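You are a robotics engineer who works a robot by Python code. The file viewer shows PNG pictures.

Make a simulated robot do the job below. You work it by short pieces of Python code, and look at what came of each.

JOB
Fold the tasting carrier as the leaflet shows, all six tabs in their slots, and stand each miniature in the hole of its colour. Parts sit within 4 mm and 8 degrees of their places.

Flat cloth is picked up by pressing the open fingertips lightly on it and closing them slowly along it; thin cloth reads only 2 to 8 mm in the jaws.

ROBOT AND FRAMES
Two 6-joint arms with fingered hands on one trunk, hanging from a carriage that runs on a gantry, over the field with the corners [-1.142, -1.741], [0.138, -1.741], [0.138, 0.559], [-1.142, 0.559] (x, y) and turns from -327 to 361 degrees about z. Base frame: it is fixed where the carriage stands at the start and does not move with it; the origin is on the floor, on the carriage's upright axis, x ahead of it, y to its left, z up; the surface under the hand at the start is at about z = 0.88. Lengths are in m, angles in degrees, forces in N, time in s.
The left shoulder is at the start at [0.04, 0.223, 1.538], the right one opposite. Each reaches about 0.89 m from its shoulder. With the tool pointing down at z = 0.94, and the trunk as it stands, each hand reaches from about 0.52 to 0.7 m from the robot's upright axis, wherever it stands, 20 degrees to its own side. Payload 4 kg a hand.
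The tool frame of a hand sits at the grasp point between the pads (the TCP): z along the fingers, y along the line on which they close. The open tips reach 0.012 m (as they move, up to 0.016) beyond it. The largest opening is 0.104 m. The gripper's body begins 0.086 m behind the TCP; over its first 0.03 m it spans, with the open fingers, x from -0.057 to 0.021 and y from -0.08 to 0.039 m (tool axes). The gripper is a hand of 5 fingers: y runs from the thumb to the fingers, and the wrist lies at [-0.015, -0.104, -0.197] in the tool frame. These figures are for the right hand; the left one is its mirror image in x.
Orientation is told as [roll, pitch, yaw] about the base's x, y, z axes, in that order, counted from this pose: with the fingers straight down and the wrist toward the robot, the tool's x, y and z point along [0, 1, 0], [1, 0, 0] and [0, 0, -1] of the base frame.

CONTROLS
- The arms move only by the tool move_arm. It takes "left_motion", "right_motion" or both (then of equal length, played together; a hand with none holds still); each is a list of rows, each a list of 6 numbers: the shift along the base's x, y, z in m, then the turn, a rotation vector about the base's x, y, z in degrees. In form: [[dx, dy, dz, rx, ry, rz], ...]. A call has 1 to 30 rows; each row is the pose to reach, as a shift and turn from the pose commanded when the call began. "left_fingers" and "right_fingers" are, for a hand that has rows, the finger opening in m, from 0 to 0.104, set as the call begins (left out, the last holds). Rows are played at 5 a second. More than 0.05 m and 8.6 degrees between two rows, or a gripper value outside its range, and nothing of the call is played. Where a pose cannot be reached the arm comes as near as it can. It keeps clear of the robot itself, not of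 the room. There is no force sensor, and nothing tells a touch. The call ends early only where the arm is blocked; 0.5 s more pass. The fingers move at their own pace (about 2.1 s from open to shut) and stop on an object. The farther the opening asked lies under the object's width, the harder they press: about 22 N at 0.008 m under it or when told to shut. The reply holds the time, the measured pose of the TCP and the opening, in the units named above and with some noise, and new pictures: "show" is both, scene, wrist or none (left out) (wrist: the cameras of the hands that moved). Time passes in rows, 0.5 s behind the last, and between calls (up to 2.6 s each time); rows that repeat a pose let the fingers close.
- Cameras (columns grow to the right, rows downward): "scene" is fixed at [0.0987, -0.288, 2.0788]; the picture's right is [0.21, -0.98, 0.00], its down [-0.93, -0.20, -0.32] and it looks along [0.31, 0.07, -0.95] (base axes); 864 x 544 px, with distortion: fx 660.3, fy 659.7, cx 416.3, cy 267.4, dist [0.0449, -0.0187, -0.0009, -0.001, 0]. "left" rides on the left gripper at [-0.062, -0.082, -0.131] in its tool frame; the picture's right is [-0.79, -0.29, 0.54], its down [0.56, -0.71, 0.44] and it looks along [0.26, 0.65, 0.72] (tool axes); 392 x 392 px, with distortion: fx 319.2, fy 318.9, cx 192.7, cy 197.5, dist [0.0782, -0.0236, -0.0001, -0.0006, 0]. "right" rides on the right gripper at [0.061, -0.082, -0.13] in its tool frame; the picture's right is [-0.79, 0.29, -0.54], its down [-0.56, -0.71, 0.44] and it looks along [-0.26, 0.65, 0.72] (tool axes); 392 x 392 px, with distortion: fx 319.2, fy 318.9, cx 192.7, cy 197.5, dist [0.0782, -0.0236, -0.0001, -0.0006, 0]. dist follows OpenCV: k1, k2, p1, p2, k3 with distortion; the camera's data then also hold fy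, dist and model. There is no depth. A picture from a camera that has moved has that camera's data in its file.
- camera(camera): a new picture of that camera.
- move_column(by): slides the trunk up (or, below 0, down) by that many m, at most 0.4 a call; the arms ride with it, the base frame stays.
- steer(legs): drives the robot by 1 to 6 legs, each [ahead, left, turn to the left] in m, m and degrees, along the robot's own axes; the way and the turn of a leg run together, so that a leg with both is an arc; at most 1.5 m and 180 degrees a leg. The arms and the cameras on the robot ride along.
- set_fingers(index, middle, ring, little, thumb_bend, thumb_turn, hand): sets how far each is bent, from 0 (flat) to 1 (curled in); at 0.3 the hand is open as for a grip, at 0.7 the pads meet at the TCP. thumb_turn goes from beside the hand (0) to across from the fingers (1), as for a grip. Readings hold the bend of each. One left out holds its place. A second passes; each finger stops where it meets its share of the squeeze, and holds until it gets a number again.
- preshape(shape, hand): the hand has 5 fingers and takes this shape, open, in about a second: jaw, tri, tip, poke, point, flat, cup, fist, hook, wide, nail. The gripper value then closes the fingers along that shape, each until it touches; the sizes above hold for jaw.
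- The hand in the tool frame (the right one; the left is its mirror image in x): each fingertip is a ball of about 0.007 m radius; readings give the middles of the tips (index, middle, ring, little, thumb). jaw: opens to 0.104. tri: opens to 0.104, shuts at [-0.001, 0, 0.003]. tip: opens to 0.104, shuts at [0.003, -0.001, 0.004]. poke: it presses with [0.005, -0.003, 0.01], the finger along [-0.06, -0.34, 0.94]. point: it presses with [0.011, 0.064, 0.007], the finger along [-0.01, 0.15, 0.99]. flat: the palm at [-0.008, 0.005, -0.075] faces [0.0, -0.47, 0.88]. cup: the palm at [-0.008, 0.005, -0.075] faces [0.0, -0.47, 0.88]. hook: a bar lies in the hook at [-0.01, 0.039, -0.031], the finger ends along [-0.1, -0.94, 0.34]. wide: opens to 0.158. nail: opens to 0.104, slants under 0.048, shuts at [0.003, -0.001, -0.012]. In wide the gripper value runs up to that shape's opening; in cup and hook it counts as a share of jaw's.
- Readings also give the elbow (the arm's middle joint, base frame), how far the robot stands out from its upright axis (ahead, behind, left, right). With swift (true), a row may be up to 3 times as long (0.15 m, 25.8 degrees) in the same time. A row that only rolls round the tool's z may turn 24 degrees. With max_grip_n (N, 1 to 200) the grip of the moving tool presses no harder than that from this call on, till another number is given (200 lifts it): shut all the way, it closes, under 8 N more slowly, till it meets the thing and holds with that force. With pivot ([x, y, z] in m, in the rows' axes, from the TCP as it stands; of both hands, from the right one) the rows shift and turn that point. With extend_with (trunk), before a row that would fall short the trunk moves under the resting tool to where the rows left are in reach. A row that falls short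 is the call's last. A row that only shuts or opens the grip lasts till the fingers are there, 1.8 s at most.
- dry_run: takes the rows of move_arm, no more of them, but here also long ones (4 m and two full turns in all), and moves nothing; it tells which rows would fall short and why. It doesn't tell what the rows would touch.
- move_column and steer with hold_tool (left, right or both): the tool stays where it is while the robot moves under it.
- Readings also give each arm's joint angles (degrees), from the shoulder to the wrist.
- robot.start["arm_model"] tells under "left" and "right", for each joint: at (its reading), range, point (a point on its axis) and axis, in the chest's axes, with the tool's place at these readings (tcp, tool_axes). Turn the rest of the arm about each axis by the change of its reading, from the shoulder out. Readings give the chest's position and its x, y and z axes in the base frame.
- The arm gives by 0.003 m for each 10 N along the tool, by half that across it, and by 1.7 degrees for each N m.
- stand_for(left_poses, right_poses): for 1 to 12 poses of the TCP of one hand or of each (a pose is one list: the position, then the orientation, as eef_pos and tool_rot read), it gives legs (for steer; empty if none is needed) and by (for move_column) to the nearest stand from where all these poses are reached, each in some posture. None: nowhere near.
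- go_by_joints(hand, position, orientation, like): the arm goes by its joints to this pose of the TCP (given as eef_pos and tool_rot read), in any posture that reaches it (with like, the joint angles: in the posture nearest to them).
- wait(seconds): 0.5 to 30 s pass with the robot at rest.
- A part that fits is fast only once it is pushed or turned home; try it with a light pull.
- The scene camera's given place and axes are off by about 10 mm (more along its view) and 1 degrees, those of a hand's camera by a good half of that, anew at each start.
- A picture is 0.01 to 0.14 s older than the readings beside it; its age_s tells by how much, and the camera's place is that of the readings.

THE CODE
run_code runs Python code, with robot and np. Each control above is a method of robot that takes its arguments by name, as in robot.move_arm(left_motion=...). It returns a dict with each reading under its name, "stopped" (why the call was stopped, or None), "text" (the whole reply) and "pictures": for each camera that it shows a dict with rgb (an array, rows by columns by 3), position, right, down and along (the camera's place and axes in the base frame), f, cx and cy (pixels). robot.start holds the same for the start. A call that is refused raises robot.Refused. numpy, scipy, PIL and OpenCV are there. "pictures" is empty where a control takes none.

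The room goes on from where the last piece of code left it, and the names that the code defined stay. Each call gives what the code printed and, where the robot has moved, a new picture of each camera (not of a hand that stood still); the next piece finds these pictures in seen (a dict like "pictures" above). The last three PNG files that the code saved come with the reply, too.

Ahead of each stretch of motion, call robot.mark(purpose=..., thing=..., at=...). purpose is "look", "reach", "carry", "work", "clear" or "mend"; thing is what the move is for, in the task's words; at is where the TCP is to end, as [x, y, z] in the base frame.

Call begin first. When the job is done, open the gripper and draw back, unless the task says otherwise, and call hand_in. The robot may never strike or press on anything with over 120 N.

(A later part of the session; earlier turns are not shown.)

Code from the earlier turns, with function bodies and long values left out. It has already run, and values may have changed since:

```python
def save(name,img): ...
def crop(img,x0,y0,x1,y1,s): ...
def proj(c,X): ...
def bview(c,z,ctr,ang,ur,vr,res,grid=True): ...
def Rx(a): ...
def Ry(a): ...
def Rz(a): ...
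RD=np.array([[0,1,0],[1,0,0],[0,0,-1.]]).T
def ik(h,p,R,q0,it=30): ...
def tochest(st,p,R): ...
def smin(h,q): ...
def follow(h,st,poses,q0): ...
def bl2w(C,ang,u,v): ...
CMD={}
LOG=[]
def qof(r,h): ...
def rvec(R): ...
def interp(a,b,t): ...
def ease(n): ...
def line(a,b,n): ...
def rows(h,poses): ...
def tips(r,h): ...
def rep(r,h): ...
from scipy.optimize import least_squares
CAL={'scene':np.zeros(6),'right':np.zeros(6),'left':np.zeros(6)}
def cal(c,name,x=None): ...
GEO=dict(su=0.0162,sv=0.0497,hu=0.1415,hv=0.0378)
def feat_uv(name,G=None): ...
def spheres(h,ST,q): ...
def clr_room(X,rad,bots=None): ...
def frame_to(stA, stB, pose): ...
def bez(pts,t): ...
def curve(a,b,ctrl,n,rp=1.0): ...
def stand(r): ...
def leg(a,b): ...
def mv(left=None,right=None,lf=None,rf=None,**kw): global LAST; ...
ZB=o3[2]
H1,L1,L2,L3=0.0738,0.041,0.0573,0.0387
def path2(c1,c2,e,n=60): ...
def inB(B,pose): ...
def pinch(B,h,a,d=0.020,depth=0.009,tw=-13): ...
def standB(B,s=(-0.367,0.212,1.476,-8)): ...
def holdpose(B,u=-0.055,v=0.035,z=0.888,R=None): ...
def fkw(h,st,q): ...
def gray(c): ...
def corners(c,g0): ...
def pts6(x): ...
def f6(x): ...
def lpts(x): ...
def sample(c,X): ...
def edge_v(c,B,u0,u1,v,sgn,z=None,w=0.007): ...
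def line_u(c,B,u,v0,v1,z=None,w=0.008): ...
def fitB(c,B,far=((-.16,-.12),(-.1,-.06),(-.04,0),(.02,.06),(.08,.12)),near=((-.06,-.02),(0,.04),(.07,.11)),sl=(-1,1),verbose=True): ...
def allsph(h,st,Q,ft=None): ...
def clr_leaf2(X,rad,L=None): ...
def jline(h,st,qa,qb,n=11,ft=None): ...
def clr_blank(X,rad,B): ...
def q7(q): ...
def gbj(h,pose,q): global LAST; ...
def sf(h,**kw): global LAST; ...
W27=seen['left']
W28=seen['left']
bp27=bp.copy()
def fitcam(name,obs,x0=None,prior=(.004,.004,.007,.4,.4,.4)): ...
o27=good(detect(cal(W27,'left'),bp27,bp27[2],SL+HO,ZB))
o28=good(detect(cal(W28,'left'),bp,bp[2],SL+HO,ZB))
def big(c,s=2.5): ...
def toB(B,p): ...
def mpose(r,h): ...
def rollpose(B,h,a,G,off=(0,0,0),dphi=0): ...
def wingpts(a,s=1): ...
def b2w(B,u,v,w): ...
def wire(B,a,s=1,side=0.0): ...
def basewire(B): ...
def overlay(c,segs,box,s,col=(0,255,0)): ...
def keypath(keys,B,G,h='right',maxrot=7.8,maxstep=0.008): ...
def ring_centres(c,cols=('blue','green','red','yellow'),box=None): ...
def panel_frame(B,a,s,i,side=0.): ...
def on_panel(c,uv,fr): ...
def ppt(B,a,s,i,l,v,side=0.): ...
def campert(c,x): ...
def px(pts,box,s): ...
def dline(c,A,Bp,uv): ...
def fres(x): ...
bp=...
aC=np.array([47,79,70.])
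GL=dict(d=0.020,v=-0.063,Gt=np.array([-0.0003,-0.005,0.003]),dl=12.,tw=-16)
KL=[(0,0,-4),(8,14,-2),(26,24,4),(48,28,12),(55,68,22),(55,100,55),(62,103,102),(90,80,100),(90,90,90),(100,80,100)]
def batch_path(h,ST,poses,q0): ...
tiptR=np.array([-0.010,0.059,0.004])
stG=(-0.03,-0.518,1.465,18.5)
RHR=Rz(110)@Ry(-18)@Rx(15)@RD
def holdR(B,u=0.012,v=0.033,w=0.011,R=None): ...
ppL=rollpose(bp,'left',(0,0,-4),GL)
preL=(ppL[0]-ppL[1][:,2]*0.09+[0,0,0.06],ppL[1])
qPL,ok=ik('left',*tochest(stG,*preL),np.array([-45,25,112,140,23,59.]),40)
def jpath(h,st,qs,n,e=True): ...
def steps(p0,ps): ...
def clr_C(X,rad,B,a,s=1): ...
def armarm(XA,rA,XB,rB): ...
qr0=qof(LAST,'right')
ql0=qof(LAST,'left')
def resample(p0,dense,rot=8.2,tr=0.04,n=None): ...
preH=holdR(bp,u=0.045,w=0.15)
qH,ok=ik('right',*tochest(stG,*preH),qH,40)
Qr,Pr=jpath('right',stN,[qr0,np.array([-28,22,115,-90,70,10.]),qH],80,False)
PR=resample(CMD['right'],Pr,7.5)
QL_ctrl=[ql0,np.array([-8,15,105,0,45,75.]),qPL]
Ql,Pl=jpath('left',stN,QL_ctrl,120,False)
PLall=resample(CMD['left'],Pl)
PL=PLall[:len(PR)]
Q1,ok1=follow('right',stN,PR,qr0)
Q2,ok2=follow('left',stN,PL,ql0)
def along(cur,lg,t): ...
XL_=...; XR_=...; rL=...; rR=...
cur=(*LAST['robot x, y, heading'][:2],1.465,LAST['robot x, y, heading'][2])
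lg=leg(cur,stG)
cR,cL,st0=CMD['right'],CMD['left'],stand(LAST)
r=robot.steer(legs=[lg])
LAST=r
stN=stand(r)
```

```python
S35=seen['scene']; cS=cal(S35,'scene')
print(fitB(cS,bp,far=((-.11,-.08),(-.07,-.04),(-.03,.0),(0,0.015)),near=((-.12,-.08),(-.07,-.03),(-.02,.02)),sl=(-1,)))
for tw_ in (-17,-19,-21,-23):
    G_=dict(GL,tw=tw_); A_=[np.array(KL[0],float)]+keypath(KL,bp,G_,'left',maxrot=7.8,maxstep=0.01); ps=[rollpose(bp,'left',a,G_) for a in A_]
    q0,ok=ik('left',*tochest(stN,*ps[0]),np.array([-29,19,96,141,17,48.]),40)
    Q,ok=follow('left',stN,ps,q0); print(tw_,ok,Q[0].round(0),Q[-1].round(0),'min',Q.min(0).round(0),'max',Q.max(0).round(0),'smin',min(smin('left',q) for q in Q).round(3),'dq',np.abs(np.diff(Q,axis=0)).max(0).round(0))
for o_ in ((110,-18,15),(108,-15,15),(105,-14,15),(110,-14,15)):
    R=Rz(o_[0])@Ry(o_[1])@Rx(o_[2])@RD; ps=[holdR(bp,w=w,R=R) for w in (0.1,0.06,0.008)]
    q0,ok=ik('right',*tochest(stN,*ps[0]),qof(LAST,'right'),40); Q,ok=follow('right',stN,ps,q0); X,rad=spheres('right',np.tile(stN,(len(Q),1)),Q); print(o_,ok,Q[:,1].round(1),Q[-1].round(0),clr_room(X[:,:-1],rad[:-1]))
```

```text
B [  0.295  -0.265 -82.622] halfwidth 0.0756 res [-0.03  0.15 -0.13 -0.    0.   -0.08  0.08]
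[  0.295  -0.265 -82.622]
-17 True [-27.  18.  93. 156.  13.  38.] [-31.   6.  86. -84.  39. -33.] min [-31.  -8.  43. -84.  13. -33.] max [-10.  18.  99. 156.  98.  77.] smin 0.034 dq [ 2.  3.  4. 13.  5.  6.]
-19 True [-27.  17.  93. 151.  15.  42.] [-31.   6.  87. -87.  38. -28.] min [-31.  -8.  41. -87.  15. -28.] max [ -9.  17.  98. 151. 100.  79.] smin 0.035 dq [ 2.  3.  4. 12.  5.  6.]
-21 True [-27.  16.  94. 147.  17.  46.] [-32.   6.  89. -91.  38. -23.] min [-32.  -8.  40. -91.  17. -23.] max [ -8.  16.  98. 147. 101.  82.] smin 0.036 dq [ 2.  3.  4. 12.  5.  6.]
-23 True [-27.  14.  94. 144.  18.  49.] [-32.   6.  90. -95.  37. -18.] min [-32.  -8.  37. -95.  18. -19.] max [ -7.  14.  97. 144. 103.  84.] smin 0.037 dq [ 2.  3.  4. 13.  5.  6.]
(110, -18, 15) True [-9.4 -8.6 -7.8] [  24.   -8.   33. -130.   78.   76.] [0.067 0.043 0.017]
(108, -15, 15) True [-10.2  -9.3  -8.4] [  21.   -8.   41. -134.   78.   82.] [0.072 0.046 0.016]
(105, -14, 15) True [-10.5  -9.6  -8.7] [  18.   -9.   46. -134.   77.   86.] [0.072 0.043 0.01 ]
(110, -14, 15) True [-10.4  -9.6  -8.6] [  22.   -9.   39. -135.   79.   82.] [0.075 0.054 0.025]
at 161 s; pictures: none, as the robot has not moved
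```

```python
RHR=Rz(110)@Ry(-15)@Rx(15)@RD
ppL=pinch(bp,'left',np.array([0,0,8.]),tw=-19,depth=0.0095); ppL=(ppL[0]-[0,0,0.0015],ppL[1])
preL=(ppL[0]-ppL[1][:,2]*0.085+[0,0,0.035],ppL[1]); qPL,ok=ik('left',*tochest(stN,*preL),qPL,40); ql0=qof(LAST,'left')
Ql,Pl=jpath('left',stN,[ql0,np.array([-36,18,116,80,32,66.]),qPL],80,False)
PL=resample(CMD['left'],Pl)+curve(preL,ppL,[ppL[0]-ppL[1][:,2]*0.065],7)
h1=holdR(bp,u=0.010,w=0.10); PR=line(CMD['right'],h1,8); PR=[CMD['right']]*(len(PL)-8)+PR
Q1,ok1=follow('right',stN,PR,qof(LAST,'right')); Q2,ok2=follow('left',stN,PL,ql0); print(len(PL),ok1,ok2,steps(CMD['left'],PL))
FTR=np.array(LAST['right_fingertips']+[[0.012,0.062,-0.03],[-0.03,0.064,-0.03]])
XR_,rR=allsph('right',stN,Q1,FTR); XL_,rL=allsph('left',stN,Q2)
print(np.c_[Q2.round(0),[p[0] for p in PL],clr_room(XL_,rL),clr_blank(XL_,rL,bp),armarm(XR_,rR,XL_,rL)])
print(clr_C(XR_,rR,bp,aC)[-8:],Q1[-1])
```

```text
23 True True (np.float64(0.032), np.float64(8.0))
[[-16.     11.    105.      9.     51.     78.      0.272  -0.102   1.271   0.165   0.18    0.175]
 [-18.     12.    106.     18.     49.     76.      0.262  -0.08    1.254   0.17    0.175   0.183]
 [-20.     13.    107.     26.     47.     75.      0.253  -0.06    1.234   0.163   0.17    0.192]
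 [-23.     13.    108.     35.     44.     73.      0.244  -0.044   1.21    0.15    0.167   0.2  ]
 [-25.     14.    109.     44.     42.     72.      0.235  -0.031   1.185   0.134   0.165   0.209]
 [-27.     15.    110.     52.     40.     70.      0.226  -0.022   1.157   0.11    0.166   0.218]
 [-29.     15.    111.     61.     38.     69.      0.218  -0.017   1.128   0.081   0.155   0.227]
 [-31.     16.    111.     69.     36.     67.      0.209  -0.017   1.099   0.059   0.137   0.235]
 [-33.     16.    111.     78.     33.     66.      0.199  -0.02    1.069   0.052   0.111   0.244]
 [-34.     17.    112.     86.     31.     64.      0.19   -0.027   1.041   0.055   0.081   0.246]
 [-36.     17.    112.     95.     29.     63.      0.18   -0.038   1.013   0.065   0.051   0.243]
 [-38.     17.    112.    104.     27.     61.      0.17   -0.051   0.988   0.059   0.024   0.241]
 [-39.     18.    111.    113.     25.     59.      0.16   -0.067   0.964   0.059   0.019   0.24 ]
 [-40.     18.    111.    122.     23.     58.      0.149  -0.084   0.944   0.066   0.023   0.239]
 [-42.     18.    110.    131.     21.     56.      0.139  -0.103   0.926   0.076   0.039   0.24 ]
 [-43.     18.    109.    140.     19.     54.      0.13   -0.121   0.91    0.084   0.055   0.24 ]
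 [-42.     18.    108.    140.     18.     54.      0.134  -0.119   0.904   0.081   0.055   0.235]
 [-40.     17.    105.    141.     17.     53.      0.141  -0.116   0.896   0.074   0.054   0.23 ]
 [-37.     17.    103.    142.     16.     52.      0.151  -0.11    0.889   0.063   0.052   0.223]
 [-35.     17.    100.    144.     16.     49.      0.165  -0.104   0.883   0.049   0.049   0.215]
 [-32.     17.     98.    148.     16.     46.      0.181  -0.096   0.88    0.034   0.044   0.207]
 [-30.     17.     96.    151.     16.     43.      0.195  -0.089   0.879   0.019   0.03    0.199]
 [-28.     18.     95.    153.     16.     41.      0.206  -0.083   0.879   0.008   0.019   0.191]]
[0.063 0.058 0.053 0.047 0.04  0.035 0.031 0.029] [  17.246  -10.345   63.692 -137.209   92.955   95.056]
at 161 s; pictures: none, as the robot has not moved
```

```python
preL=(ppL[0]-ppL[1][:,2]*0.10+[0,0,0.035],ppL[1]); qPL,ok=ik('left',*tochest(stN,*preL),qPL,40)
Ql,Pl=jpath('left',stN,[ql0,np.array([-38,18,118,80,32,66.]),qPL],80,False)
PL=resample(CMD['left'],Pl)+curve(preL,ppL,[ppL[0]-ppL[1][:,2]*0.07],7)
PR=line(CMD['right'],h1,8); PR=[CMD['right']]*(len(PL)-8)+PR
Q2,ok2=follow('left',stN,PL,ql0); XL_,rL=allsph('left',stN,Q2); print(ok2,steps(CMD['left'],PL),clr_blank(XL_,rL,bp)[:-2].min(),clr_room(XL_,rL)[:-2].min())
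assert ok2 and clr_blank(XL_,rL,bp)[:-2].min()>0.02
robot.mark(purpose='reach',thing='red and yellow wing of the carrier',at=[float(x) for x in ppL[0]])
r=mv(left=PL,right=PR,lf=0.045); rep(r,'left'); rep(r,'right'); print(r['left_fingertips'])
```

```text
True (np.float64(0.031), np.float64(8.0)) 0.02713340957901873 0.03601828659207791
t 166.0 left [0.2065, -0.0816, 0.8813] [-109.5, 81.7, 96.9] err [ 0.5  1.9  2.   0.3 -0.  -0. ] open 0.044 q [-27.8, 17.8, 0.0, 95.1, 153.3, 16.1, 41.1] tipz [0.853 0.85  0.848 0.844 0.911]
t 166.0 right [0.34, -0.3305, 0.9692] [15.1, -14.9, 110.0] err [-0.7 -1.3  0.2 -0.1  0.1  0. ] open 0.1486 q [17.4, -10.2, 0.0, 63.3, -137.2, 92.9, 94.9] tipz [0.984 0.977 0.976 0.987 1.052]
[[-0.0079, 0.0301, 0.0038], [0.0104, 0.0307, 0.0044], [0.0278, 0.0303, 0.0005], [0.0493, 0.0304, -0.0121], [-0.0007, -0.0297, 0.0031]]
at 166 s; pictures: scene, right, left
```

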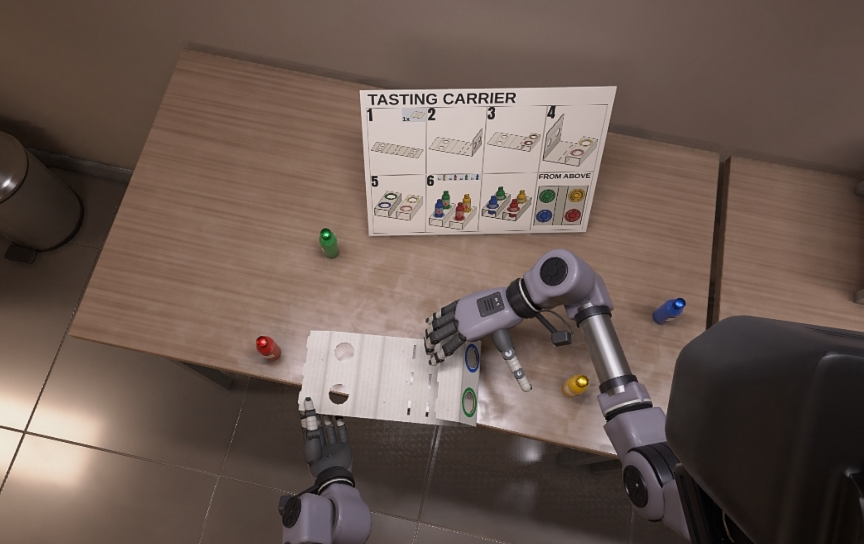

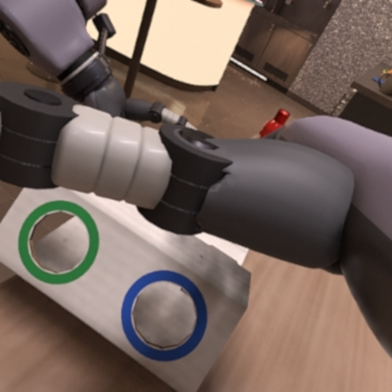

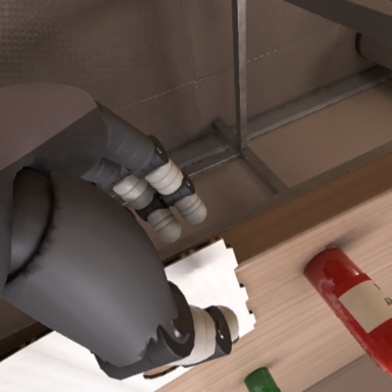

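```python
S36=seen['scene']; W36=seen['left']; cS=cal(S36,'scene')
FARL=((-.165,-.15),(-.11,-.08),(-.07,-.04),(-.03,.0)); NEARL=((-.11,-.08),(-.07,-.03),(-.02,.02))
bp=fitB(cS,bp,far=FARL,near=NEARL,sl=(-1,))
T_=tips(LAST,'left'); print(toB(bp,T_).round(4), toB(bp,np.array(LAST['left_eef_pos'])).round(4))
circ=lambda p,r=0.007:[p+r*np.array([np.cos(t),np.sin(t),0]) for t in np.linspace(0,6.283,13)]
save('a.png',overlay(cS,wire(bp,(0,0,0),-1,0.00125)+[circ(T_[4])],(280,320,400,460),7))
def sph(c,p,r=0.007): return [p+r*(np.cos(t)*np.array(c['right'])+np.sin(t)*np.array(c['down'])) for t in np.linspace(0,6.283,13)]
cW=cal(W36,'left'); save('b.png',overlay(cW,wire(bp,(0,0,0),-1,0.00125)+[sph(cW,t) for t in T_[[0,1,4]]],(100,150,330,392),4))
```

```text
B [  0.295  -0.265 -82.59 ] halfwidth 0.0756 res [ 0.04 -0.07  0.18 -0.15 -0.03 -0.09  0.12]
[[-0.207 -0.063 -0.025]
 [-0.19  -0.056 -0.028]
 [-0.172 -0.054 -0.03 ]
 [-0.148 -0.059 -0.034]
 [-0.191 -0.061  0.033]] [-0.194 -0.064  0.003]
at 166 s; pictures: a.png, b.png
```

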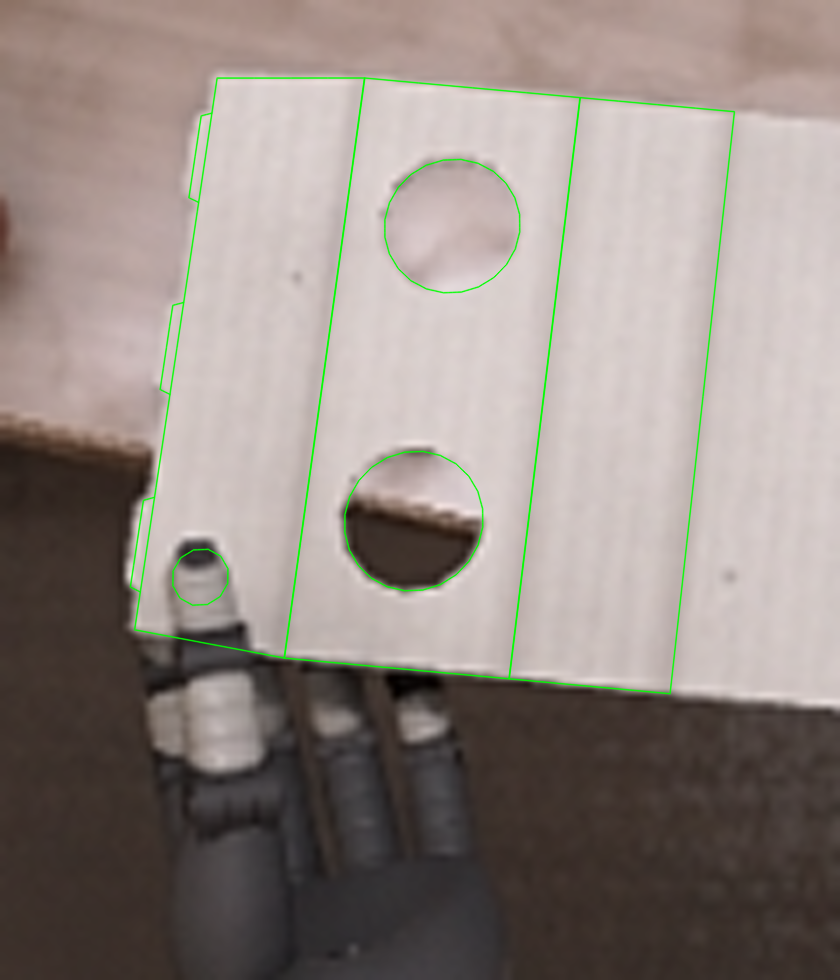

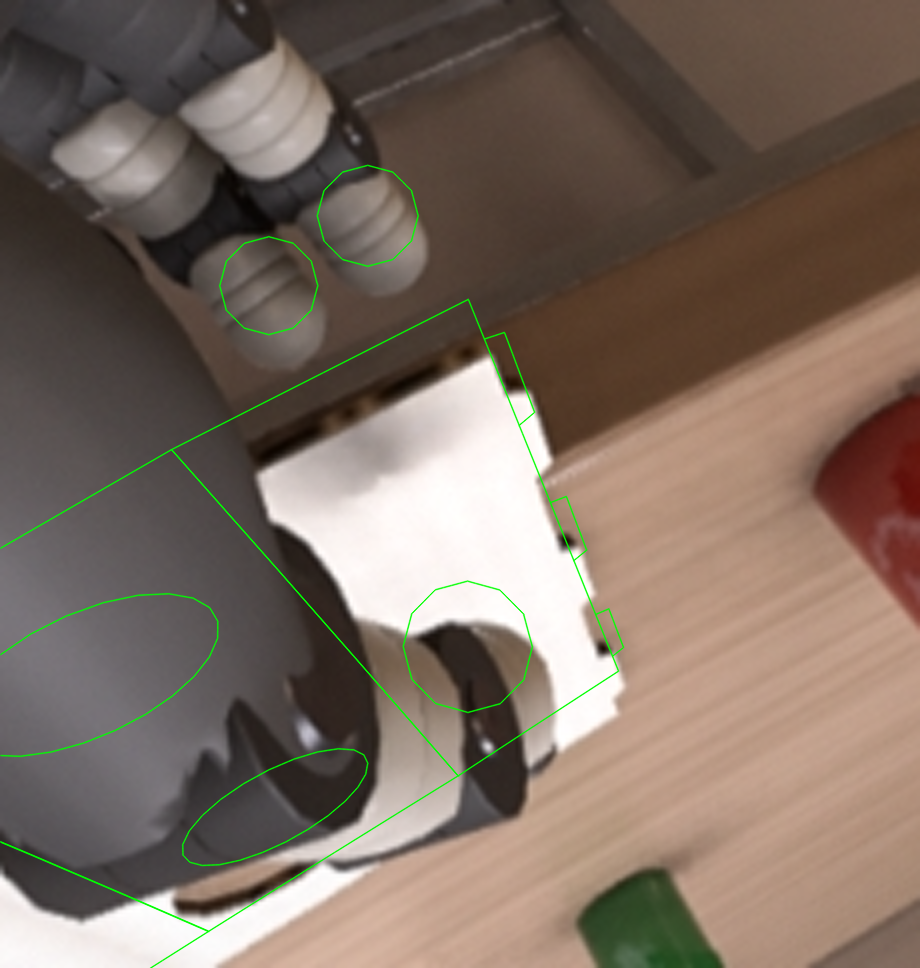

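```python
eu=lambda B:np.array([np.cos(np.radians(B[2])),np.sin(np.radians(B[2])),0]); evv=lambda B:np.array([-np.sin(np.radians(B[2])),np.cos(np.radians(B[2])),0])
pq=(CMD['left'][0]+eu(bp)*0.003-[0,0,0.001],CMD['left'][1])
h2=holdR(bp,u=0.012,w=0.0075)
PR=[CMD['right']]*5+line(CMD['right'],(h2[0]+[0,0,0.005],h2[1]),8)+[h2]
Q1,ok1=follow('right',stN,PR,qof(LAST,'right')); X,rad=spheres('right',np.tile(stN,(len(Q1),1)),Q1); print(ok1,Q1[:,1].min(),clr_room(X[:,:-1],rad[:-1]).min())
robot.mark(purpose='reach',thing='red and yellow wing and base of the carrier',at=[float(x) for x in h2[0]])
r=mv(left=[pq]*len(PR),right=PR,lf=0.0); rep(r,'left'); rep(r,'right'); print(r['left_bend'],r['left_fingertips'],r['right_bend'])
```

```text
True -10.34244611736117 0.022566145796205625
t 169.2 left [0.2053, -0.0844, 0.8816] [-109.3, 81.9, 97.3] err [-1.1  2.   3.3  0.1 -0.   0.2] open 0.0 q [-27.7, 17.4, 0.0, 95.0, 152.9, 16.1, 41.0] tipz [0.877 0.876 0.875 0.874 0.888]
t 169.2 right [0.3426, -0.3314, 0.8801] [14.8, -15.6, 110.2] err [ 1.7 -0.3  3.6  0.6  0.   0.1] open 0.1493 q [23.1, -8.4, 0.0, 37.3, -133.4, 78.7, 79.8] tipz [0.896 0.889 0.889 0.898 0.962]
[0.7, 0.71, 0.71, 0.72, 0.7, 1.0] [[-0.0058, 0.0057, 0.0041], [0.01, 0.0045, 0.0041], [0.0262, 0.0028, 0.0014], [0.043, 0.0019, -0.0114], [0.0004, -0.0069, 0.0028]] [0.29, 0.3, 0.3, 0.3, 0.06, 0.09]
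at 169 s; pictures: scene, right, left
```

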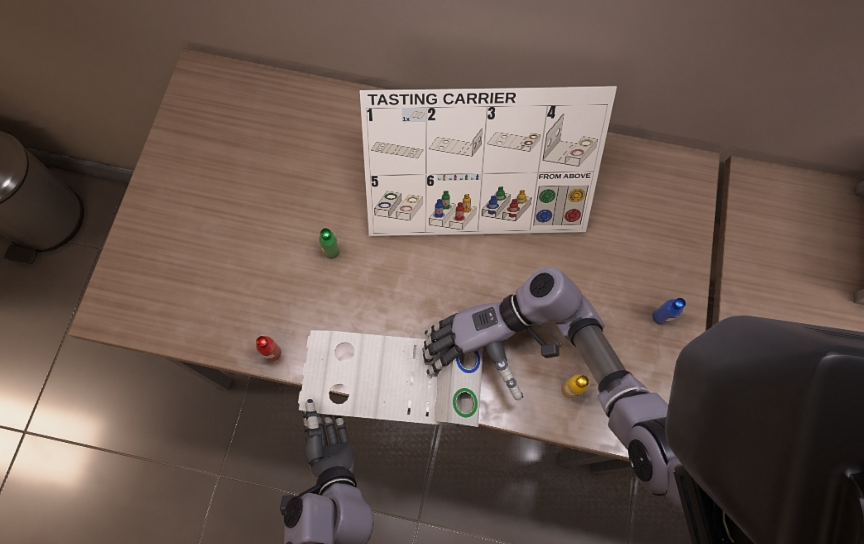

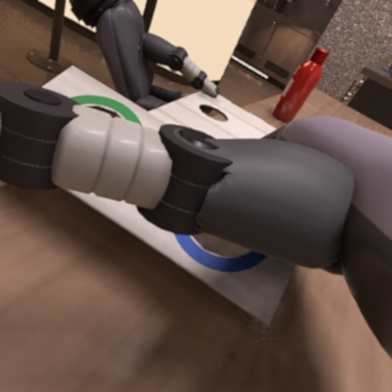

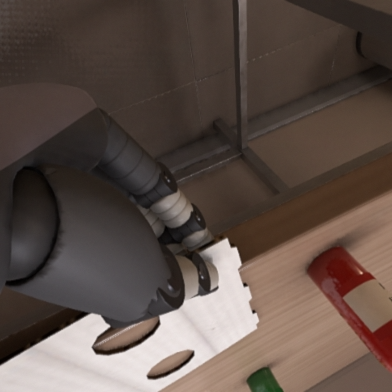

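```python
S37=seen['scene']; W37=seen['left']; cS=cal(S37,'scene')
bp=fitB(cS,bp,far=FARL[:3]+((-.035,-.015),),near=NEARL,sl=(-1,))
print('holder tips',(toB(bp,tips(LAST,'right'))*1000).round(0))
GtL=np.array([0.0002,-0.001,0.003]); pm,Rm=mpose(LAST,'left'); Gb=toB(bp,pm+Rm@GtL); Gc=toB(bp,CMD['left'][0]+CMD['left'][1]@GtL); print('grip',Gb.round(4),'cmd',Gc.round(4))
save('a.png',bview(cS,ZB,bp[:2],bp[2],(-0.24,0.16),(-0.12,0.11),0.0004))
GL=dict(d=-Gb[0]-(H1+L1+L2)-0.0003,v=Gc[1],Gt=np.array([0.0002,-0.002,0.003]),dl=11.,tw=-19); print(GL)
KL=[(2,1,-6),(8,14,-2),(26,24,4),(48,28,12),(52,70,22),(54,118,52),(83,89,84),(111,62,116),(90,82,98)]
AL=keypath(KL,bp,GL,'left',maxrot=7.8,maxstep=0.01); ps=[rollpose(bp,'left',a,GL) for a in AL]
Q,ok=follow('left',stN,ps,qof(LAST,'left')); XL_,rL=allsph('left',stN,Q,np.array(LAST['left_fingertips']+[[-0.008,0.035,-0.035],[0.03,0.035,-0.035]])); XR_,rR=allsph('right',stN,qof(LAST,'right'),FTR)
aa=armarm(np.repeat(XR_,len(Q),0),rR,XL_,rL); print(ok,len(ps))
for a,p,q,c_,a2 in zip(AL,ps,Q,clr_room(XL_[:,:11],rL[:11]),aa):
    P_,f=wingpts(a); tip=P_[3]+0.0029*np.array([np.cos(f[2]),np.sin(f[2])]); print(a.round(0),(toB(bp,p[0])*1000).round(0),'tab',(tip*1000).round(0),'H3',(P_[2]*1000).round(0),q.round(0),round(smin('left',q),3),round(c_,3),round(a2,3))
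```

```text
B [  0.295  -0.265 -82.668] halfwidth 0.0756 res [ 0.   -0.01  0.11 -0.1   0.   -0.05  0.05]
holder tips [[ 19.  15.  18.]
 [ 11.  34.  11.]
 [  6.  55.  11.]
 [  8.  84.  20.]
 [163. -24.  84.]]
grip [-0.192 -0.063  0.005] cmd [-0.19  -0.062  0.001]
{'d': np.float64(0.019256968480988366), 'v': np.float64(-0.06225705810601162), 'Gt': array([ 0.   , -0.002,  0.003]), 'dl': 11.0, 'tw': -19}
True 48
[ 4.  4. -5.] [-190.  -65.    9.] tab [213.  12.] H3 [172.  10.] [-28.  15.  97. 141.  18.  45.] 0.048 0.052 0.161
[ 5.  8. -4.] [-190.  -65.   17.] tab [212.  22.] H3 [171.  16.] [-29.  12.  98. 130.  20.  49.] 0.046 0.052 0.161
[ 6. 11. -3.] [-188.  -65.   24.] tab [210.  32.] H3 [169.  22.] [-29.  10.  99. 119.  21.  52.] 0.042 0.052 0.161
[ 8. 14. -2.] [-186.  -65.   32.] tab [207.  41.] H3 [168.  27.] [-29.   7.  99. 107.  22.  56.] 0.039 0.053 0.161
[11. 16. -1.] [-183.  -65.   40.] tab [203.  52.] H3 [165.  34.] [-29.   4.  99.  95.  23.  60.] 0.036 0.053 0.16
[14. 17.  0.] [-180.  -65.   48.] tab [198.  61.] H3 [163.  40.] [-29.   1.  98.  83.  25.  65.] 0.035 0.053 0.16
[17. 19.  1.] [-176.  -65.   55.] tab [193.  71.] H3 [159.  46.] [-28.  -2.  96.  70.  27.  70.] 0.037 0.054 0.159
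[20. 21.  2.] [-171.  -65.   63.] tab [186.  80.] H3 [156.  51.] [-27.  -4.  93.  59.  30.  74.] 0.042 0.055 0.158
[23. 22.  3.] [-166.  -65.   69.] tab [179.  88.] H3 [152.  57.] [-27.  -6.  90.  50.  34.  77.] 0.051 0.056 0.157
[26. 24.  4.] [-160.  -65.   76.] tab [172.  96.] H3 [147.  62.] [-26.  -7.  87.  43.  39.  79.] 0.06 0.058 0.156
[30. 25.  5.] [-154.  -65.   82.] tab [164. 103.] H3 [143.  67.] [-25.  -7.  84.  37.  43.  79.] 0.069 0.06 0.155
[33. 25.  7.] [-148.  -65.   88.] tab [155. 109.] H3 [138.  71.] [-24.  -8.  82.  32.  48.  79.] 0.076 0.062 0.151
[37. 26.  8.] [-141.  -65.   93.] tab [146. 115.] H3 [133.  76.] [-23.  -8.  79.  28.  52.  78.] 0.08 0.065 0.147
[41. 27.  9.] [-133.  -65.   97.] tab [137. 120.] H3 [127.  80.] [-22.  -8.  76.  25.  57.  76.] 0.081 0.067 0.143
[44. 27. 11.] [-126.  -65.  101.] tab [127. 124.] H3 [121.  83.] [-21.  -8.  73.  21.  61.  74.] 0.082 0.07 0.139
[48. 28. 12.] [-118.  -65.  105.] tab [117. 128.] H3 [115.  86.] [-20.  -8.  70.  18.  66.  72.] 0.081 0.073 0.136
[48. 33. 13.] [-110.  -65.  106.] tab [106. 129.] H3 [109.  87.] [-19.  -7.  66.  15.  71.  69.] 0.078 0.076 0.132
[49. 38. 14.] [-101.  -65.  107.] tab [ 95. 129.] H3 [103.  88.] [-17.  -7.  62.  11.  76.  65.] 0.075 0.078 0.128
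[50. 44. 16.] [-93. -65. 107.] tab [ 84. 128.] H3 [97. 88.] [-15.  -6.  57.   8.  81.  61.] 0.071 0.078 0.124
[50. 49. 17.] [-85. -65. 106.] tab [ 73. 125.] H3 [91. 88.] [-14.  -5.  53.   5.  86.  57.] 0.067 0.078 0.12
[50. 54. 18.] [-77. -65. 104.] tab [ 63. 122.] H3 [85. 87.] [-12.  -5.  50.   1.  90.  52.] 0.063 0.077 0.113
[51. 60. 20.] [-69. -65. 101.] tab [ 53. 117.] H3 [80. 86.] [-11.  -4.  46.  -2.  94.  47.] 0.059 0.077 0.107
[52. 65. 21.] [-62. -65.  98.] tab [ 44. 112.] H3 [74. 83.] [-10.  -3.  43.  -6.  97.  42.] 0.056 0.077 0.102
[52. 70. 22.] [-55. -65.  94.] tab [ 35. 105.] H3 [69. 81.] [ -9.  -2.  40. -10.  99.  37.] 0.053 0.077 0.096
[52. 74. 25.] [-49. -65.  89.] tab [28. 98.] H3 [65. 78.] [ -8.  -1.  39. -14. 101.  31.] 0.051 0.077 0.092
[52. 79. 27.] [-44. -65.  85.] tab [22. 91.] H3 [61. 76.] [ -8.   0.  38. -18. 102.  25.] 0.051 0.077 0.088
[53. 83. 30.] [-40. -65.  79.] tab [17. 83.] H3 [58. 73.] [ -8.   1.  38. -22. 101.  19.] 0.052 0.077 0.085
[53. 87. 33.] [-36. -65.  74.] tab [13. 74.] H3 [55. 69.] [ -8.   2.  39. -26. 100.  14.] 0.054 0.077 0.082
[53. 92. 36.] [-33. -65.  68.] tab [10. 66.] H3 [52. 66.] [ -9.   4.  40. -30.  99.   9.] 0.057 0.078 0.078
[53. 96. 38.] [-30. -65.  62.] tab [ 8. 57.] H3 [49. 62.] [-10.   5.  42. -33.  96.   4.] 0.061 0.078 0.075
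[ 53. 101.  41.] [-28. -65.  55.] tab [ 7. 47.] H3 [47. 58.] [-12.   6.  45. -37.  93.  -1.] 0.065 0.078 0.072
[ 53. 105.  44.] [-27. -65.  49.] tab [ 6. 38.] H3 [45. 54.] [-13.   6.  48. -40.  90.  -5.] 0.069 0.078 0.069
[ 54. 109.  47.] [-26. -65.  42.] tab [ 7. 29.] H3 [43. 50.] [-14.   7.  51. -43.  86.  -9.] 0.074 0.076 0.066
[ 54. 114.  49.] [-26. -65.  36.] tab [ 9. 21.] H3 [42. 46.] [-16.   8.  54. -46.  82. -13.] 0.079 0.072 0.064
[ 54. 118.  52.] [-26. -65.  30.] tab [11. 12.] H3 [41. 41.] [-17.   9.  58. -49.  77. -16.] 0.083 0.068 0.063
[ 60. 112.  58.] [-24. -65.  30.] tab [11. 11.] H3 [38. 43.] [-20.   9.  63. -52.  72. -18.] 0.089 0.068 0.062
[ 66. 106.  65.] [-22. -65.  31.] tab [11. 11.] H3 [34. 45.] [-22.   9.  67. -55.  68. -20.] 0.094 0.068 0.061
[ 71. 101.  71.] [-20. -65.  31.] tab [11. 10.] H3 [30. 47.] [-24.   9.  72. -59.  63. -21.] 0.097 0.067 0.061
[77. 95. 78.] [-18. -65.  31.] tab [12.  9.] H3 [26. 48.] [-26.   9.  75. -63.  58. -23.] 0.096 0.065 0.06
[83. 89. 84.] [-15. -65.  31.] tab [12.  8.] H3 [22. 49.] [-27.   9.  79. -67.  54. -24.] 0.093 0.063 0.058
[89. 84. 90.] [-14. -65.  30.] tab [13.  8.] H3 [18. 49.] [-29.   9.  82. -72.  49. -25.] 0.087 0.061 0.057
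[94. 78. 97.] [-12. -65.  30.] tab [13.  7.] H3 [14. 48.] [-30.   8.  85. -78.  45. -25.] 0.08 0.058 0.056
[100.  73. 103.] [-10. -65.  29.] tab [14.  6.] H3 [10. 48.] [-31.   7.  88. -83.  41. -26.] 0.072 0.054 0.055
[105.  67. 110.] [ -8. -65.  28.] tab [15.  6.] H3 [ 6. 47.] [-32.   6.  90. -90.  37. -26.] 0.063 0.051 0.054
[111.  62. 116.] [ -6. -65.  27.] tab [16.  6.] H3 [ 2. 45.] [-33.   5.  92. -97.  34. -26.] 0.056 0.047 0.053
[104.  69. 110.] [ -9. -65.  28.] tab [16.  7.] H3 [ 7. 47.] [-32.   6.  90. -90.  37. -26.] 0.063 0.051 0.054
[ 97.  75. 104.] [-12. -65.  29.] tab [17.  7.] H3 [12. 48.] [-31.   7.  88. -84.  41. -26.] 0.071 0.055 0.055
[90. 82. 98.] [-15. -65.  30.] tab [17.  7.] H3 [17. 49.] [-30.   8.  85. -78.  45. -25.] 0.079 0.058 0.057
at 169 s; pictures: a.png
```

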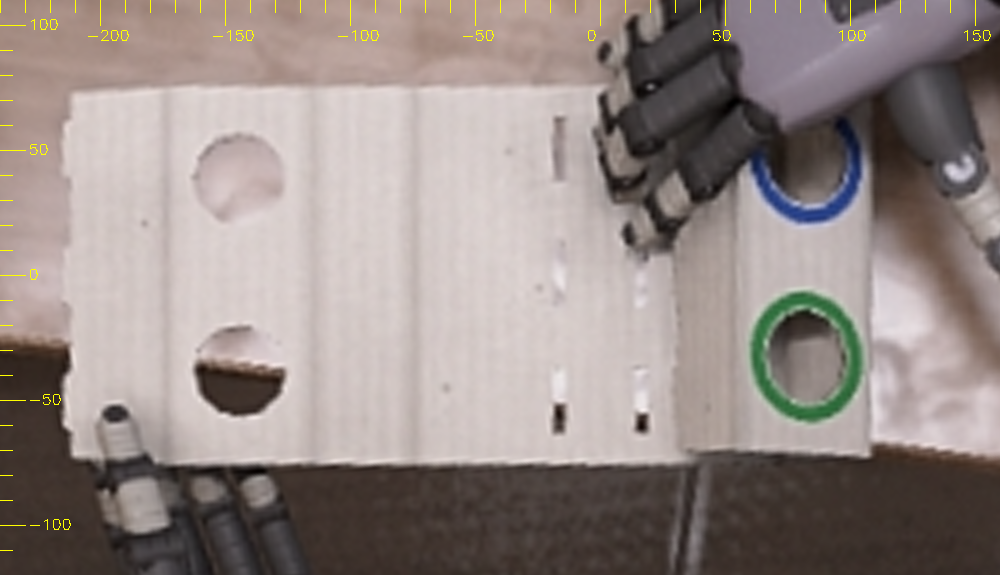

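```python
KL1=[(2,1,-6),(8,14,-2),(26,24,4),(46,30,12),(49,72,24),(50,120,54)]
AL=keypath(KL1,bp,GL,'left',maxrot=8.4,maxstep=0.014); print(len(AL))
offL=np.array([-0.0018,0,-0.003])
ps=[rollpose(bp,'left',a,GL,off=offL*(1-0.6*min(1,i/20))) for i,a in enumerate(AL)]
Q,ok=follow('left',stN,ps,qof(LAST,'left')); print(ok,Q[:,1].min(),steps(CMD['left'],ps),np.round(rows('left',ps)[0],4))
h3_=(CMD['right'][0]-[0,0,0.0015],CMD['right'][1])
assert ok and len(ps)<=30
robot.mark(purpose='work',thing='red and yellow wing of the carrier',at=[float(x) for x in rollpose(bp,'left',(90,90,90),GL)[0]])
r=mv(left=ps,right=[h3_]*len(ps)); rep(r,'left'); rep(r,'right'); print(r['left_bend'],r['left_fingertips'])
```

```text
30
True -8.243381015414872 (np.float64(0.01), np.float64(8.1)) [ 0.    -0.     0.008  7.603  0.983 -0.074]
t 175.7 left [0.2268, -0.2475, 0.9099] [70.6, -35.1, -82.6] err [-0.1 -1.5  3.3 -0.1  0.3 -0.2] open 0.0 q [-17.4, 9.0, 0.0, 57.7, -49.1, 77.3, -15.4] tipz [0.909 0.919 0.928 0.947 0.905]
t 175.7 right [0.341, -0.3288, 0.8787] [14.6, -16.1, 110.3] err [0.1 2.3 3.7 1.2 0.  0.2] open 0.149 q [23.3, -8.4, 0.0, 36.5, -132.9, 78.3, 79.0] tipz [0.894 0.89  0.887 0.898 0.96 ]
[0.69, 0.71, 0.73, 0.72, 0.71, 1.0] [[-0.0055, 0.0081, 0.0042], [0.01, 0.0045, 0.0041], [0.0257, -0.0033, -0.0014], [0.043, 0.0019, -0.0114], [-0.0009, -0.0058, 0.0026]]
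at 176 s; pictures: scene, left
```

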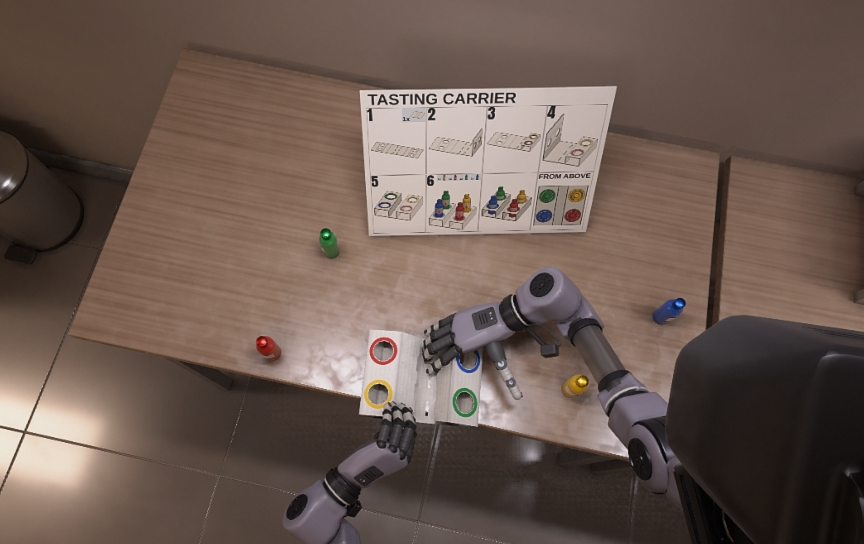

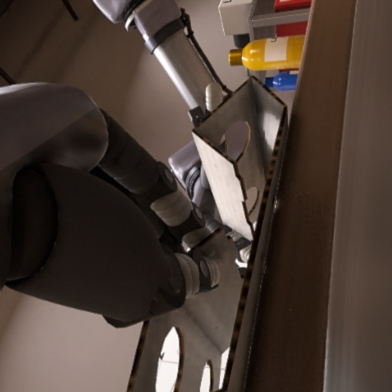

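```python
S38=seen['scene']; W38=seen['left']; cS=cal(S38,'scene'); cW=cal(W38,'left'); R38=LAST
aL=np.array([50,118,48.]); aR=np.array([48,103,75.])
save('a.png',overlay(cS,wire(bp,aL,-1,-0.00125)+wire(bp,aR,1,-0.00125)+basewire(bp),(350,315,500,440),7.5))
save('b.png',overlay(cW,[s_[2:4] for s_ in wire(bp,aL,-1)[:3]]+wire(bp,aL,-1)[3:6]+[s_[2:4] for s_ in wire(bp,aR,1)[:3]]+[[b2w(bp,-H1,-.0756,0),b2w(bp,H1,-.0756,0)]],(100,60,320,392),4))
```

```text
at 176 s; pictures: a.png, b.png
```

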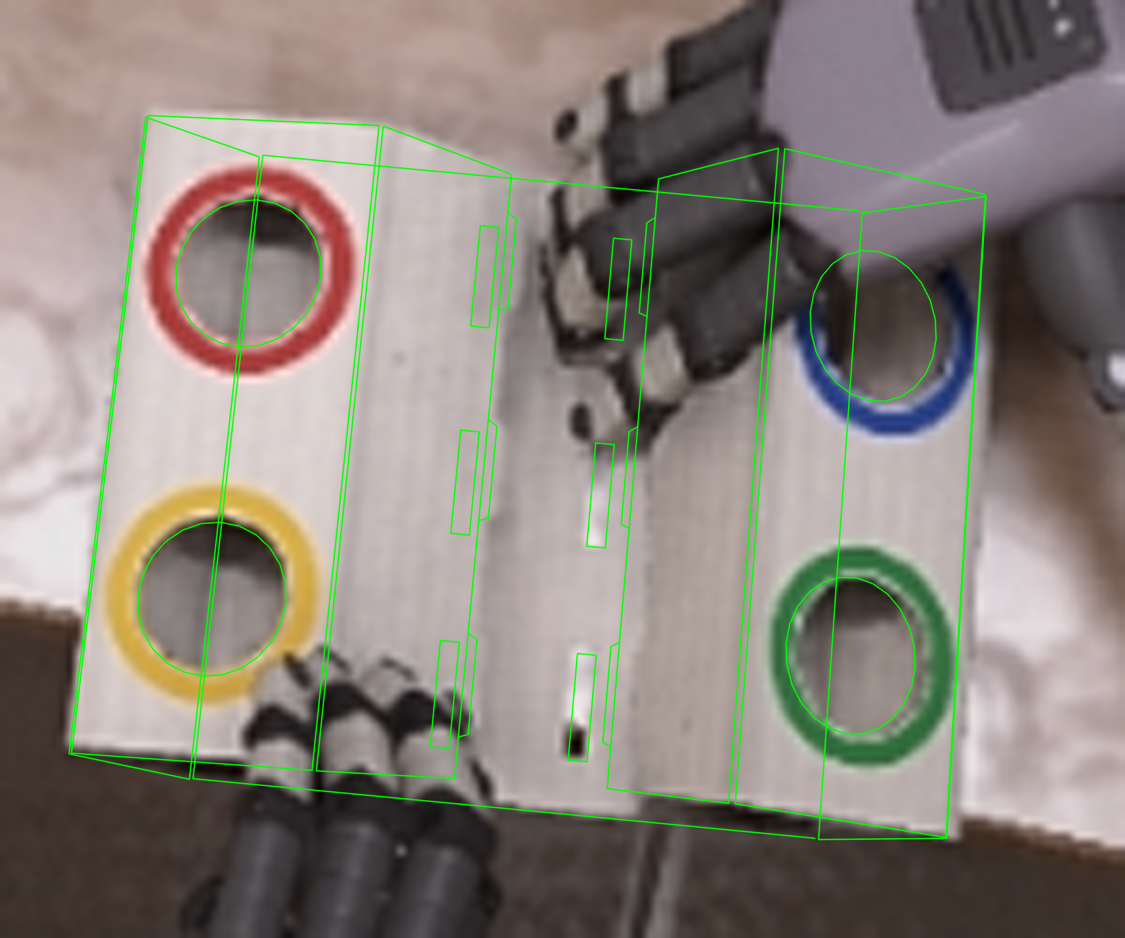

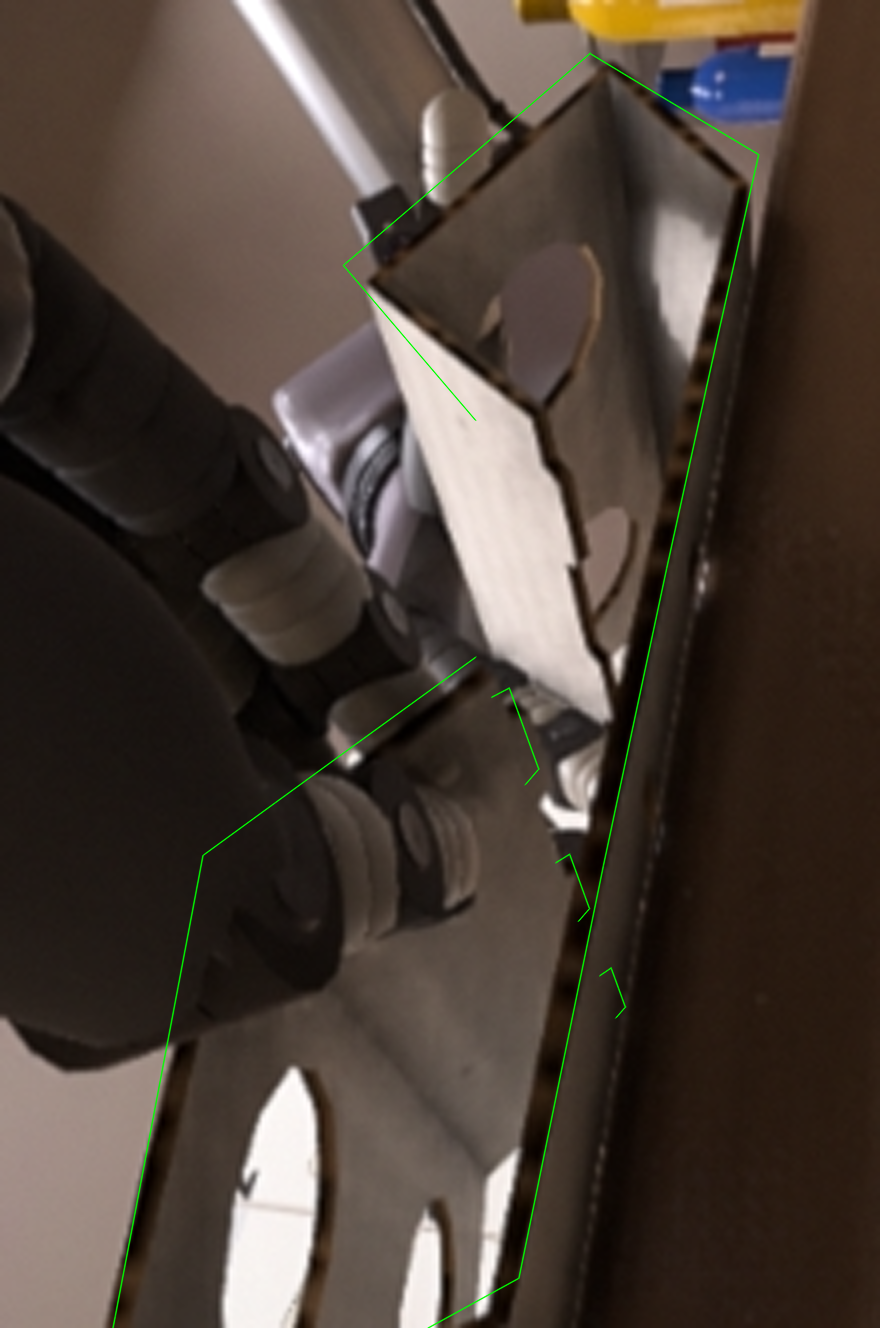

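```python
def prof(B,a,s,i,v=None):  # i: 0=H1,1=H2,2=H3,3=end, front edge by default
    P_,f=wingpts(a); return b2w(B,s*P_[i,0],(-0.072 if i==3 else -0.0756) if v is None else v,P_[i,1])
def ringres(c,pts_,B,a,s,v):
    L_=on_panel(c,pts_,panel_frame(B,a,s,1,-0.00125)); return (np.linalg.norm(L_-[GEO['hu']-H1-L1,v*GEO['hv']],axis=1)-0.022)/0.004
RING=dict(red=(-1,1),yellow=(-1,-1),blue=(1,1),green=(1,-1))
RC=ring_centres(cS,box=(360,325,495,430)); print({k:len(v) for k,v in RC.items()})
bx=(100,60); P4=lambda p:px(p,bx,4); bxs=(350,315); PS=lambda p:px(p,bxs,7.5)
W36c=W36; bx36=(100,150)
def fres(x):
    B=bp+x[:3]*[.001,.001,1]; aL=x[3:6]; aR=x[6:9]; cl=x[9:15]*[.001,.001,.001,1,1,1]; c=campert(cal(W38,'left',cl),x[15:21]*[.001,.001,.001,1,1,1]); r=[]
    r.append((proj(c,np.array([prof(B,aR,1,i) for i in range(4)]+[prof(B,aL,-1,3),prof(B,aL,-1,0)]))-P4([(742,184),(605,66),(373,283),(540,405),(485,674),(502,1316)])).ravel()/0.8)
    r.append(dline(c,prof(B,aR,1,0),prof(B,aL,-1,0),P4([(690,400),(615,700),(545,1075),(510,1250)]))/0.7)
    r.append(dline(c,prof(B,aL,-1,2),prof(B,aL,-1,3),P4([(365,763),(440,710)]))/0.7)
    r.append(dline(c,prof(B,aL,-1,2),prof(B,aL,-1,1),P4([(185,1050),(163,1140),(125,1320)]))/0.7)
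    for k,pts_ in RC.items(): s_,v=RING[k]; r.append(ringres(cS,pts_,B,aL if s_<0 else aR,s_,v))
    r.append((proj(cS,np.array([ppt(B,aL,-1,1,0,0.0756,-0.00125),ppt(B,aL,-1,1,0,-0.0756,-0.00125),ppt(B,aR,1,1,0,-0.0756,-0.00125)]))-PS([(147,112),(67,750),(957,838)])).ravel()/0.5)
    r.append(dline(cS,b2w(B,0.0164,0.05,0.001),b2w(B,0.0164,-0.05,0.001),PS([(574,740),(597,520)]))/0.3)
    # other left-camera views
    c6=campert(cal(W36,'left',cl),x[21:27]*[.001,.001,.001,1,1,1]); B6=np.array([0.295,-0.2652,-82.59])
    r.append((proj(c6,np.array([b2w(B6,-0.2108,-0.072,0.00125),b2w(B6,-0.2108,0.072,0.00125)]))-px([(490,357),(618,714)],bx36,4)).ravel()/1.0)
    for j,(cc,BB,d) in enumerate(((W27,bp27,o27),(W28,B28,o28))):
        X=np.array([np.r_[bl2w(BB,BB[2],*feat_uv(k)),ZB] for k in d]); r.append(((proj(campert(cal(cc,'left',cl),x[27+6*j:33+6*j]*[.001,.001,.001,1,1,1]),X)-np.array(list(d.values())))/0.6).ravel())
    r+=[x[:3]/[1,1,.7],x[9:15]/[4,4,7,.5,.5,.5],x[15:39]/np.tile([1,1,1,.15,.15,.15],4)]
    return np.concatenate(r)
B28=np.array([0.3008,-0.2600,-98.11])
s=least_squares(fres,np.r_[0,0,0,aL,aR,np.zeros(30)]); print(s.x[:15].round(2)); print(s.x[15:].reshape(-1,6).round(2)); print(s.fun[:21].round(1))
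B38=bp+s.x[:3]*[.001,.001,1]; aL38=s.x[3:6]; aR38=s.x[6:9]; print('old cal',CAL['left']*[1000,1000,1000,1,1,1])
pm,Rm=mpose(R38,'left'); O,e,ev=panel_frame(B38,aL38,-1,2); G=pm+Rm@GL['Gt']; n=np.cross(e,ev); n=n*np.sign(n@Rm[:,1])
print('grip in panel l,v,n(+ = finger side)',((G-O)@e).round(4),((G-O)@ev).round(4),((G-O)@n).round(4),'lag',235-aL38.sum())
```

```text
{'blue': 128, 'green': 226, 'red': 196, 'yellow': 214}
[  0.82   0.56  -0.28  50.04 122.77  39.1   39.43 113.54  82.48  -0.5    2.3    7.44   0.14  -0.03  -0.2 ]
[[ 2.07 -0.1  -0.88 -0.04 -0.13 -0.1 ]
 [-1.41 -3.2   0.9  -0.3   0.05  0.07]
 [-1.33  1.6   0.46  0.19  0.12 -0.04]
 [ 0.64  1.85 -0.33  0.16 -0.05  0.06]]
[-1.6  0.7 -0.5 -0.8 -0.9 -1.8  0.8  1.  -1.2 -0.1 -1.7 -1.3  0.4  4.3  0.8 -0.  -2.3  0.5  0.5  0.3 -2.1]
old cal [ 1.357  4.769  8.236  0.154  0.515 -0.495]
grip in panel l,v,n(+ = finger side) 0.0184 -0.0636 0.0014 lag 23.083556348002276
at 176 s; pictures: none, as the robot has not moved
```

```python
CAL['left']=s.x[9:15]*[.001,.001,.001,1,1,1]; bp=B38.copy()
r=sf('left',ring=0.62,little=0.67); rep(r,'left'); print(r['left_fingertips'],r['left_shape'])
```

```text
t 177.6 left [0.69, 0.71, 0.64, 0.67, 0.7, 1.0] open 0.0 None
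t 177.6 left [0.2272, -0.2458, 0.9101] [70.7, -35.0, -82.5] err [ 0.3  0.2  3.5 -0.   0.2 -0. ] open 0.0 q [-17.4, 9.0, 0.0, 57.7, -49.0, 77.2, -15.4] tipz [0.909 0.919 0.938 0.956 0.905]
[[-0.0055, 0.0081, 0.0042], [0.01, 0.0045, 0.0041], [0.0269, 0.0134, 0.0022], [0.0466, 0.0114, -0.0118], [-0.0009, -0.0058, 0.0026]] fingers
at 178 s; pictures: scene
```

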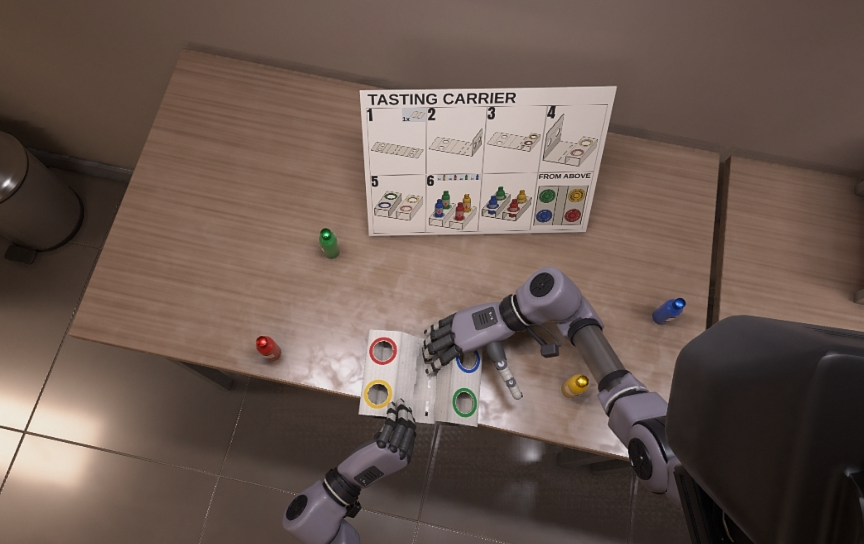

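```python
W39=robot.camera(camera='left')['pictures']['left']; S39=seen['scene']
save('b.png',np.hstack([crop(W38['rgb'],130,170,280,392,4),crop(W39['rgb'],130,170,280,392,4)]))
```

```text
at 178 s; pictures: b.png
```

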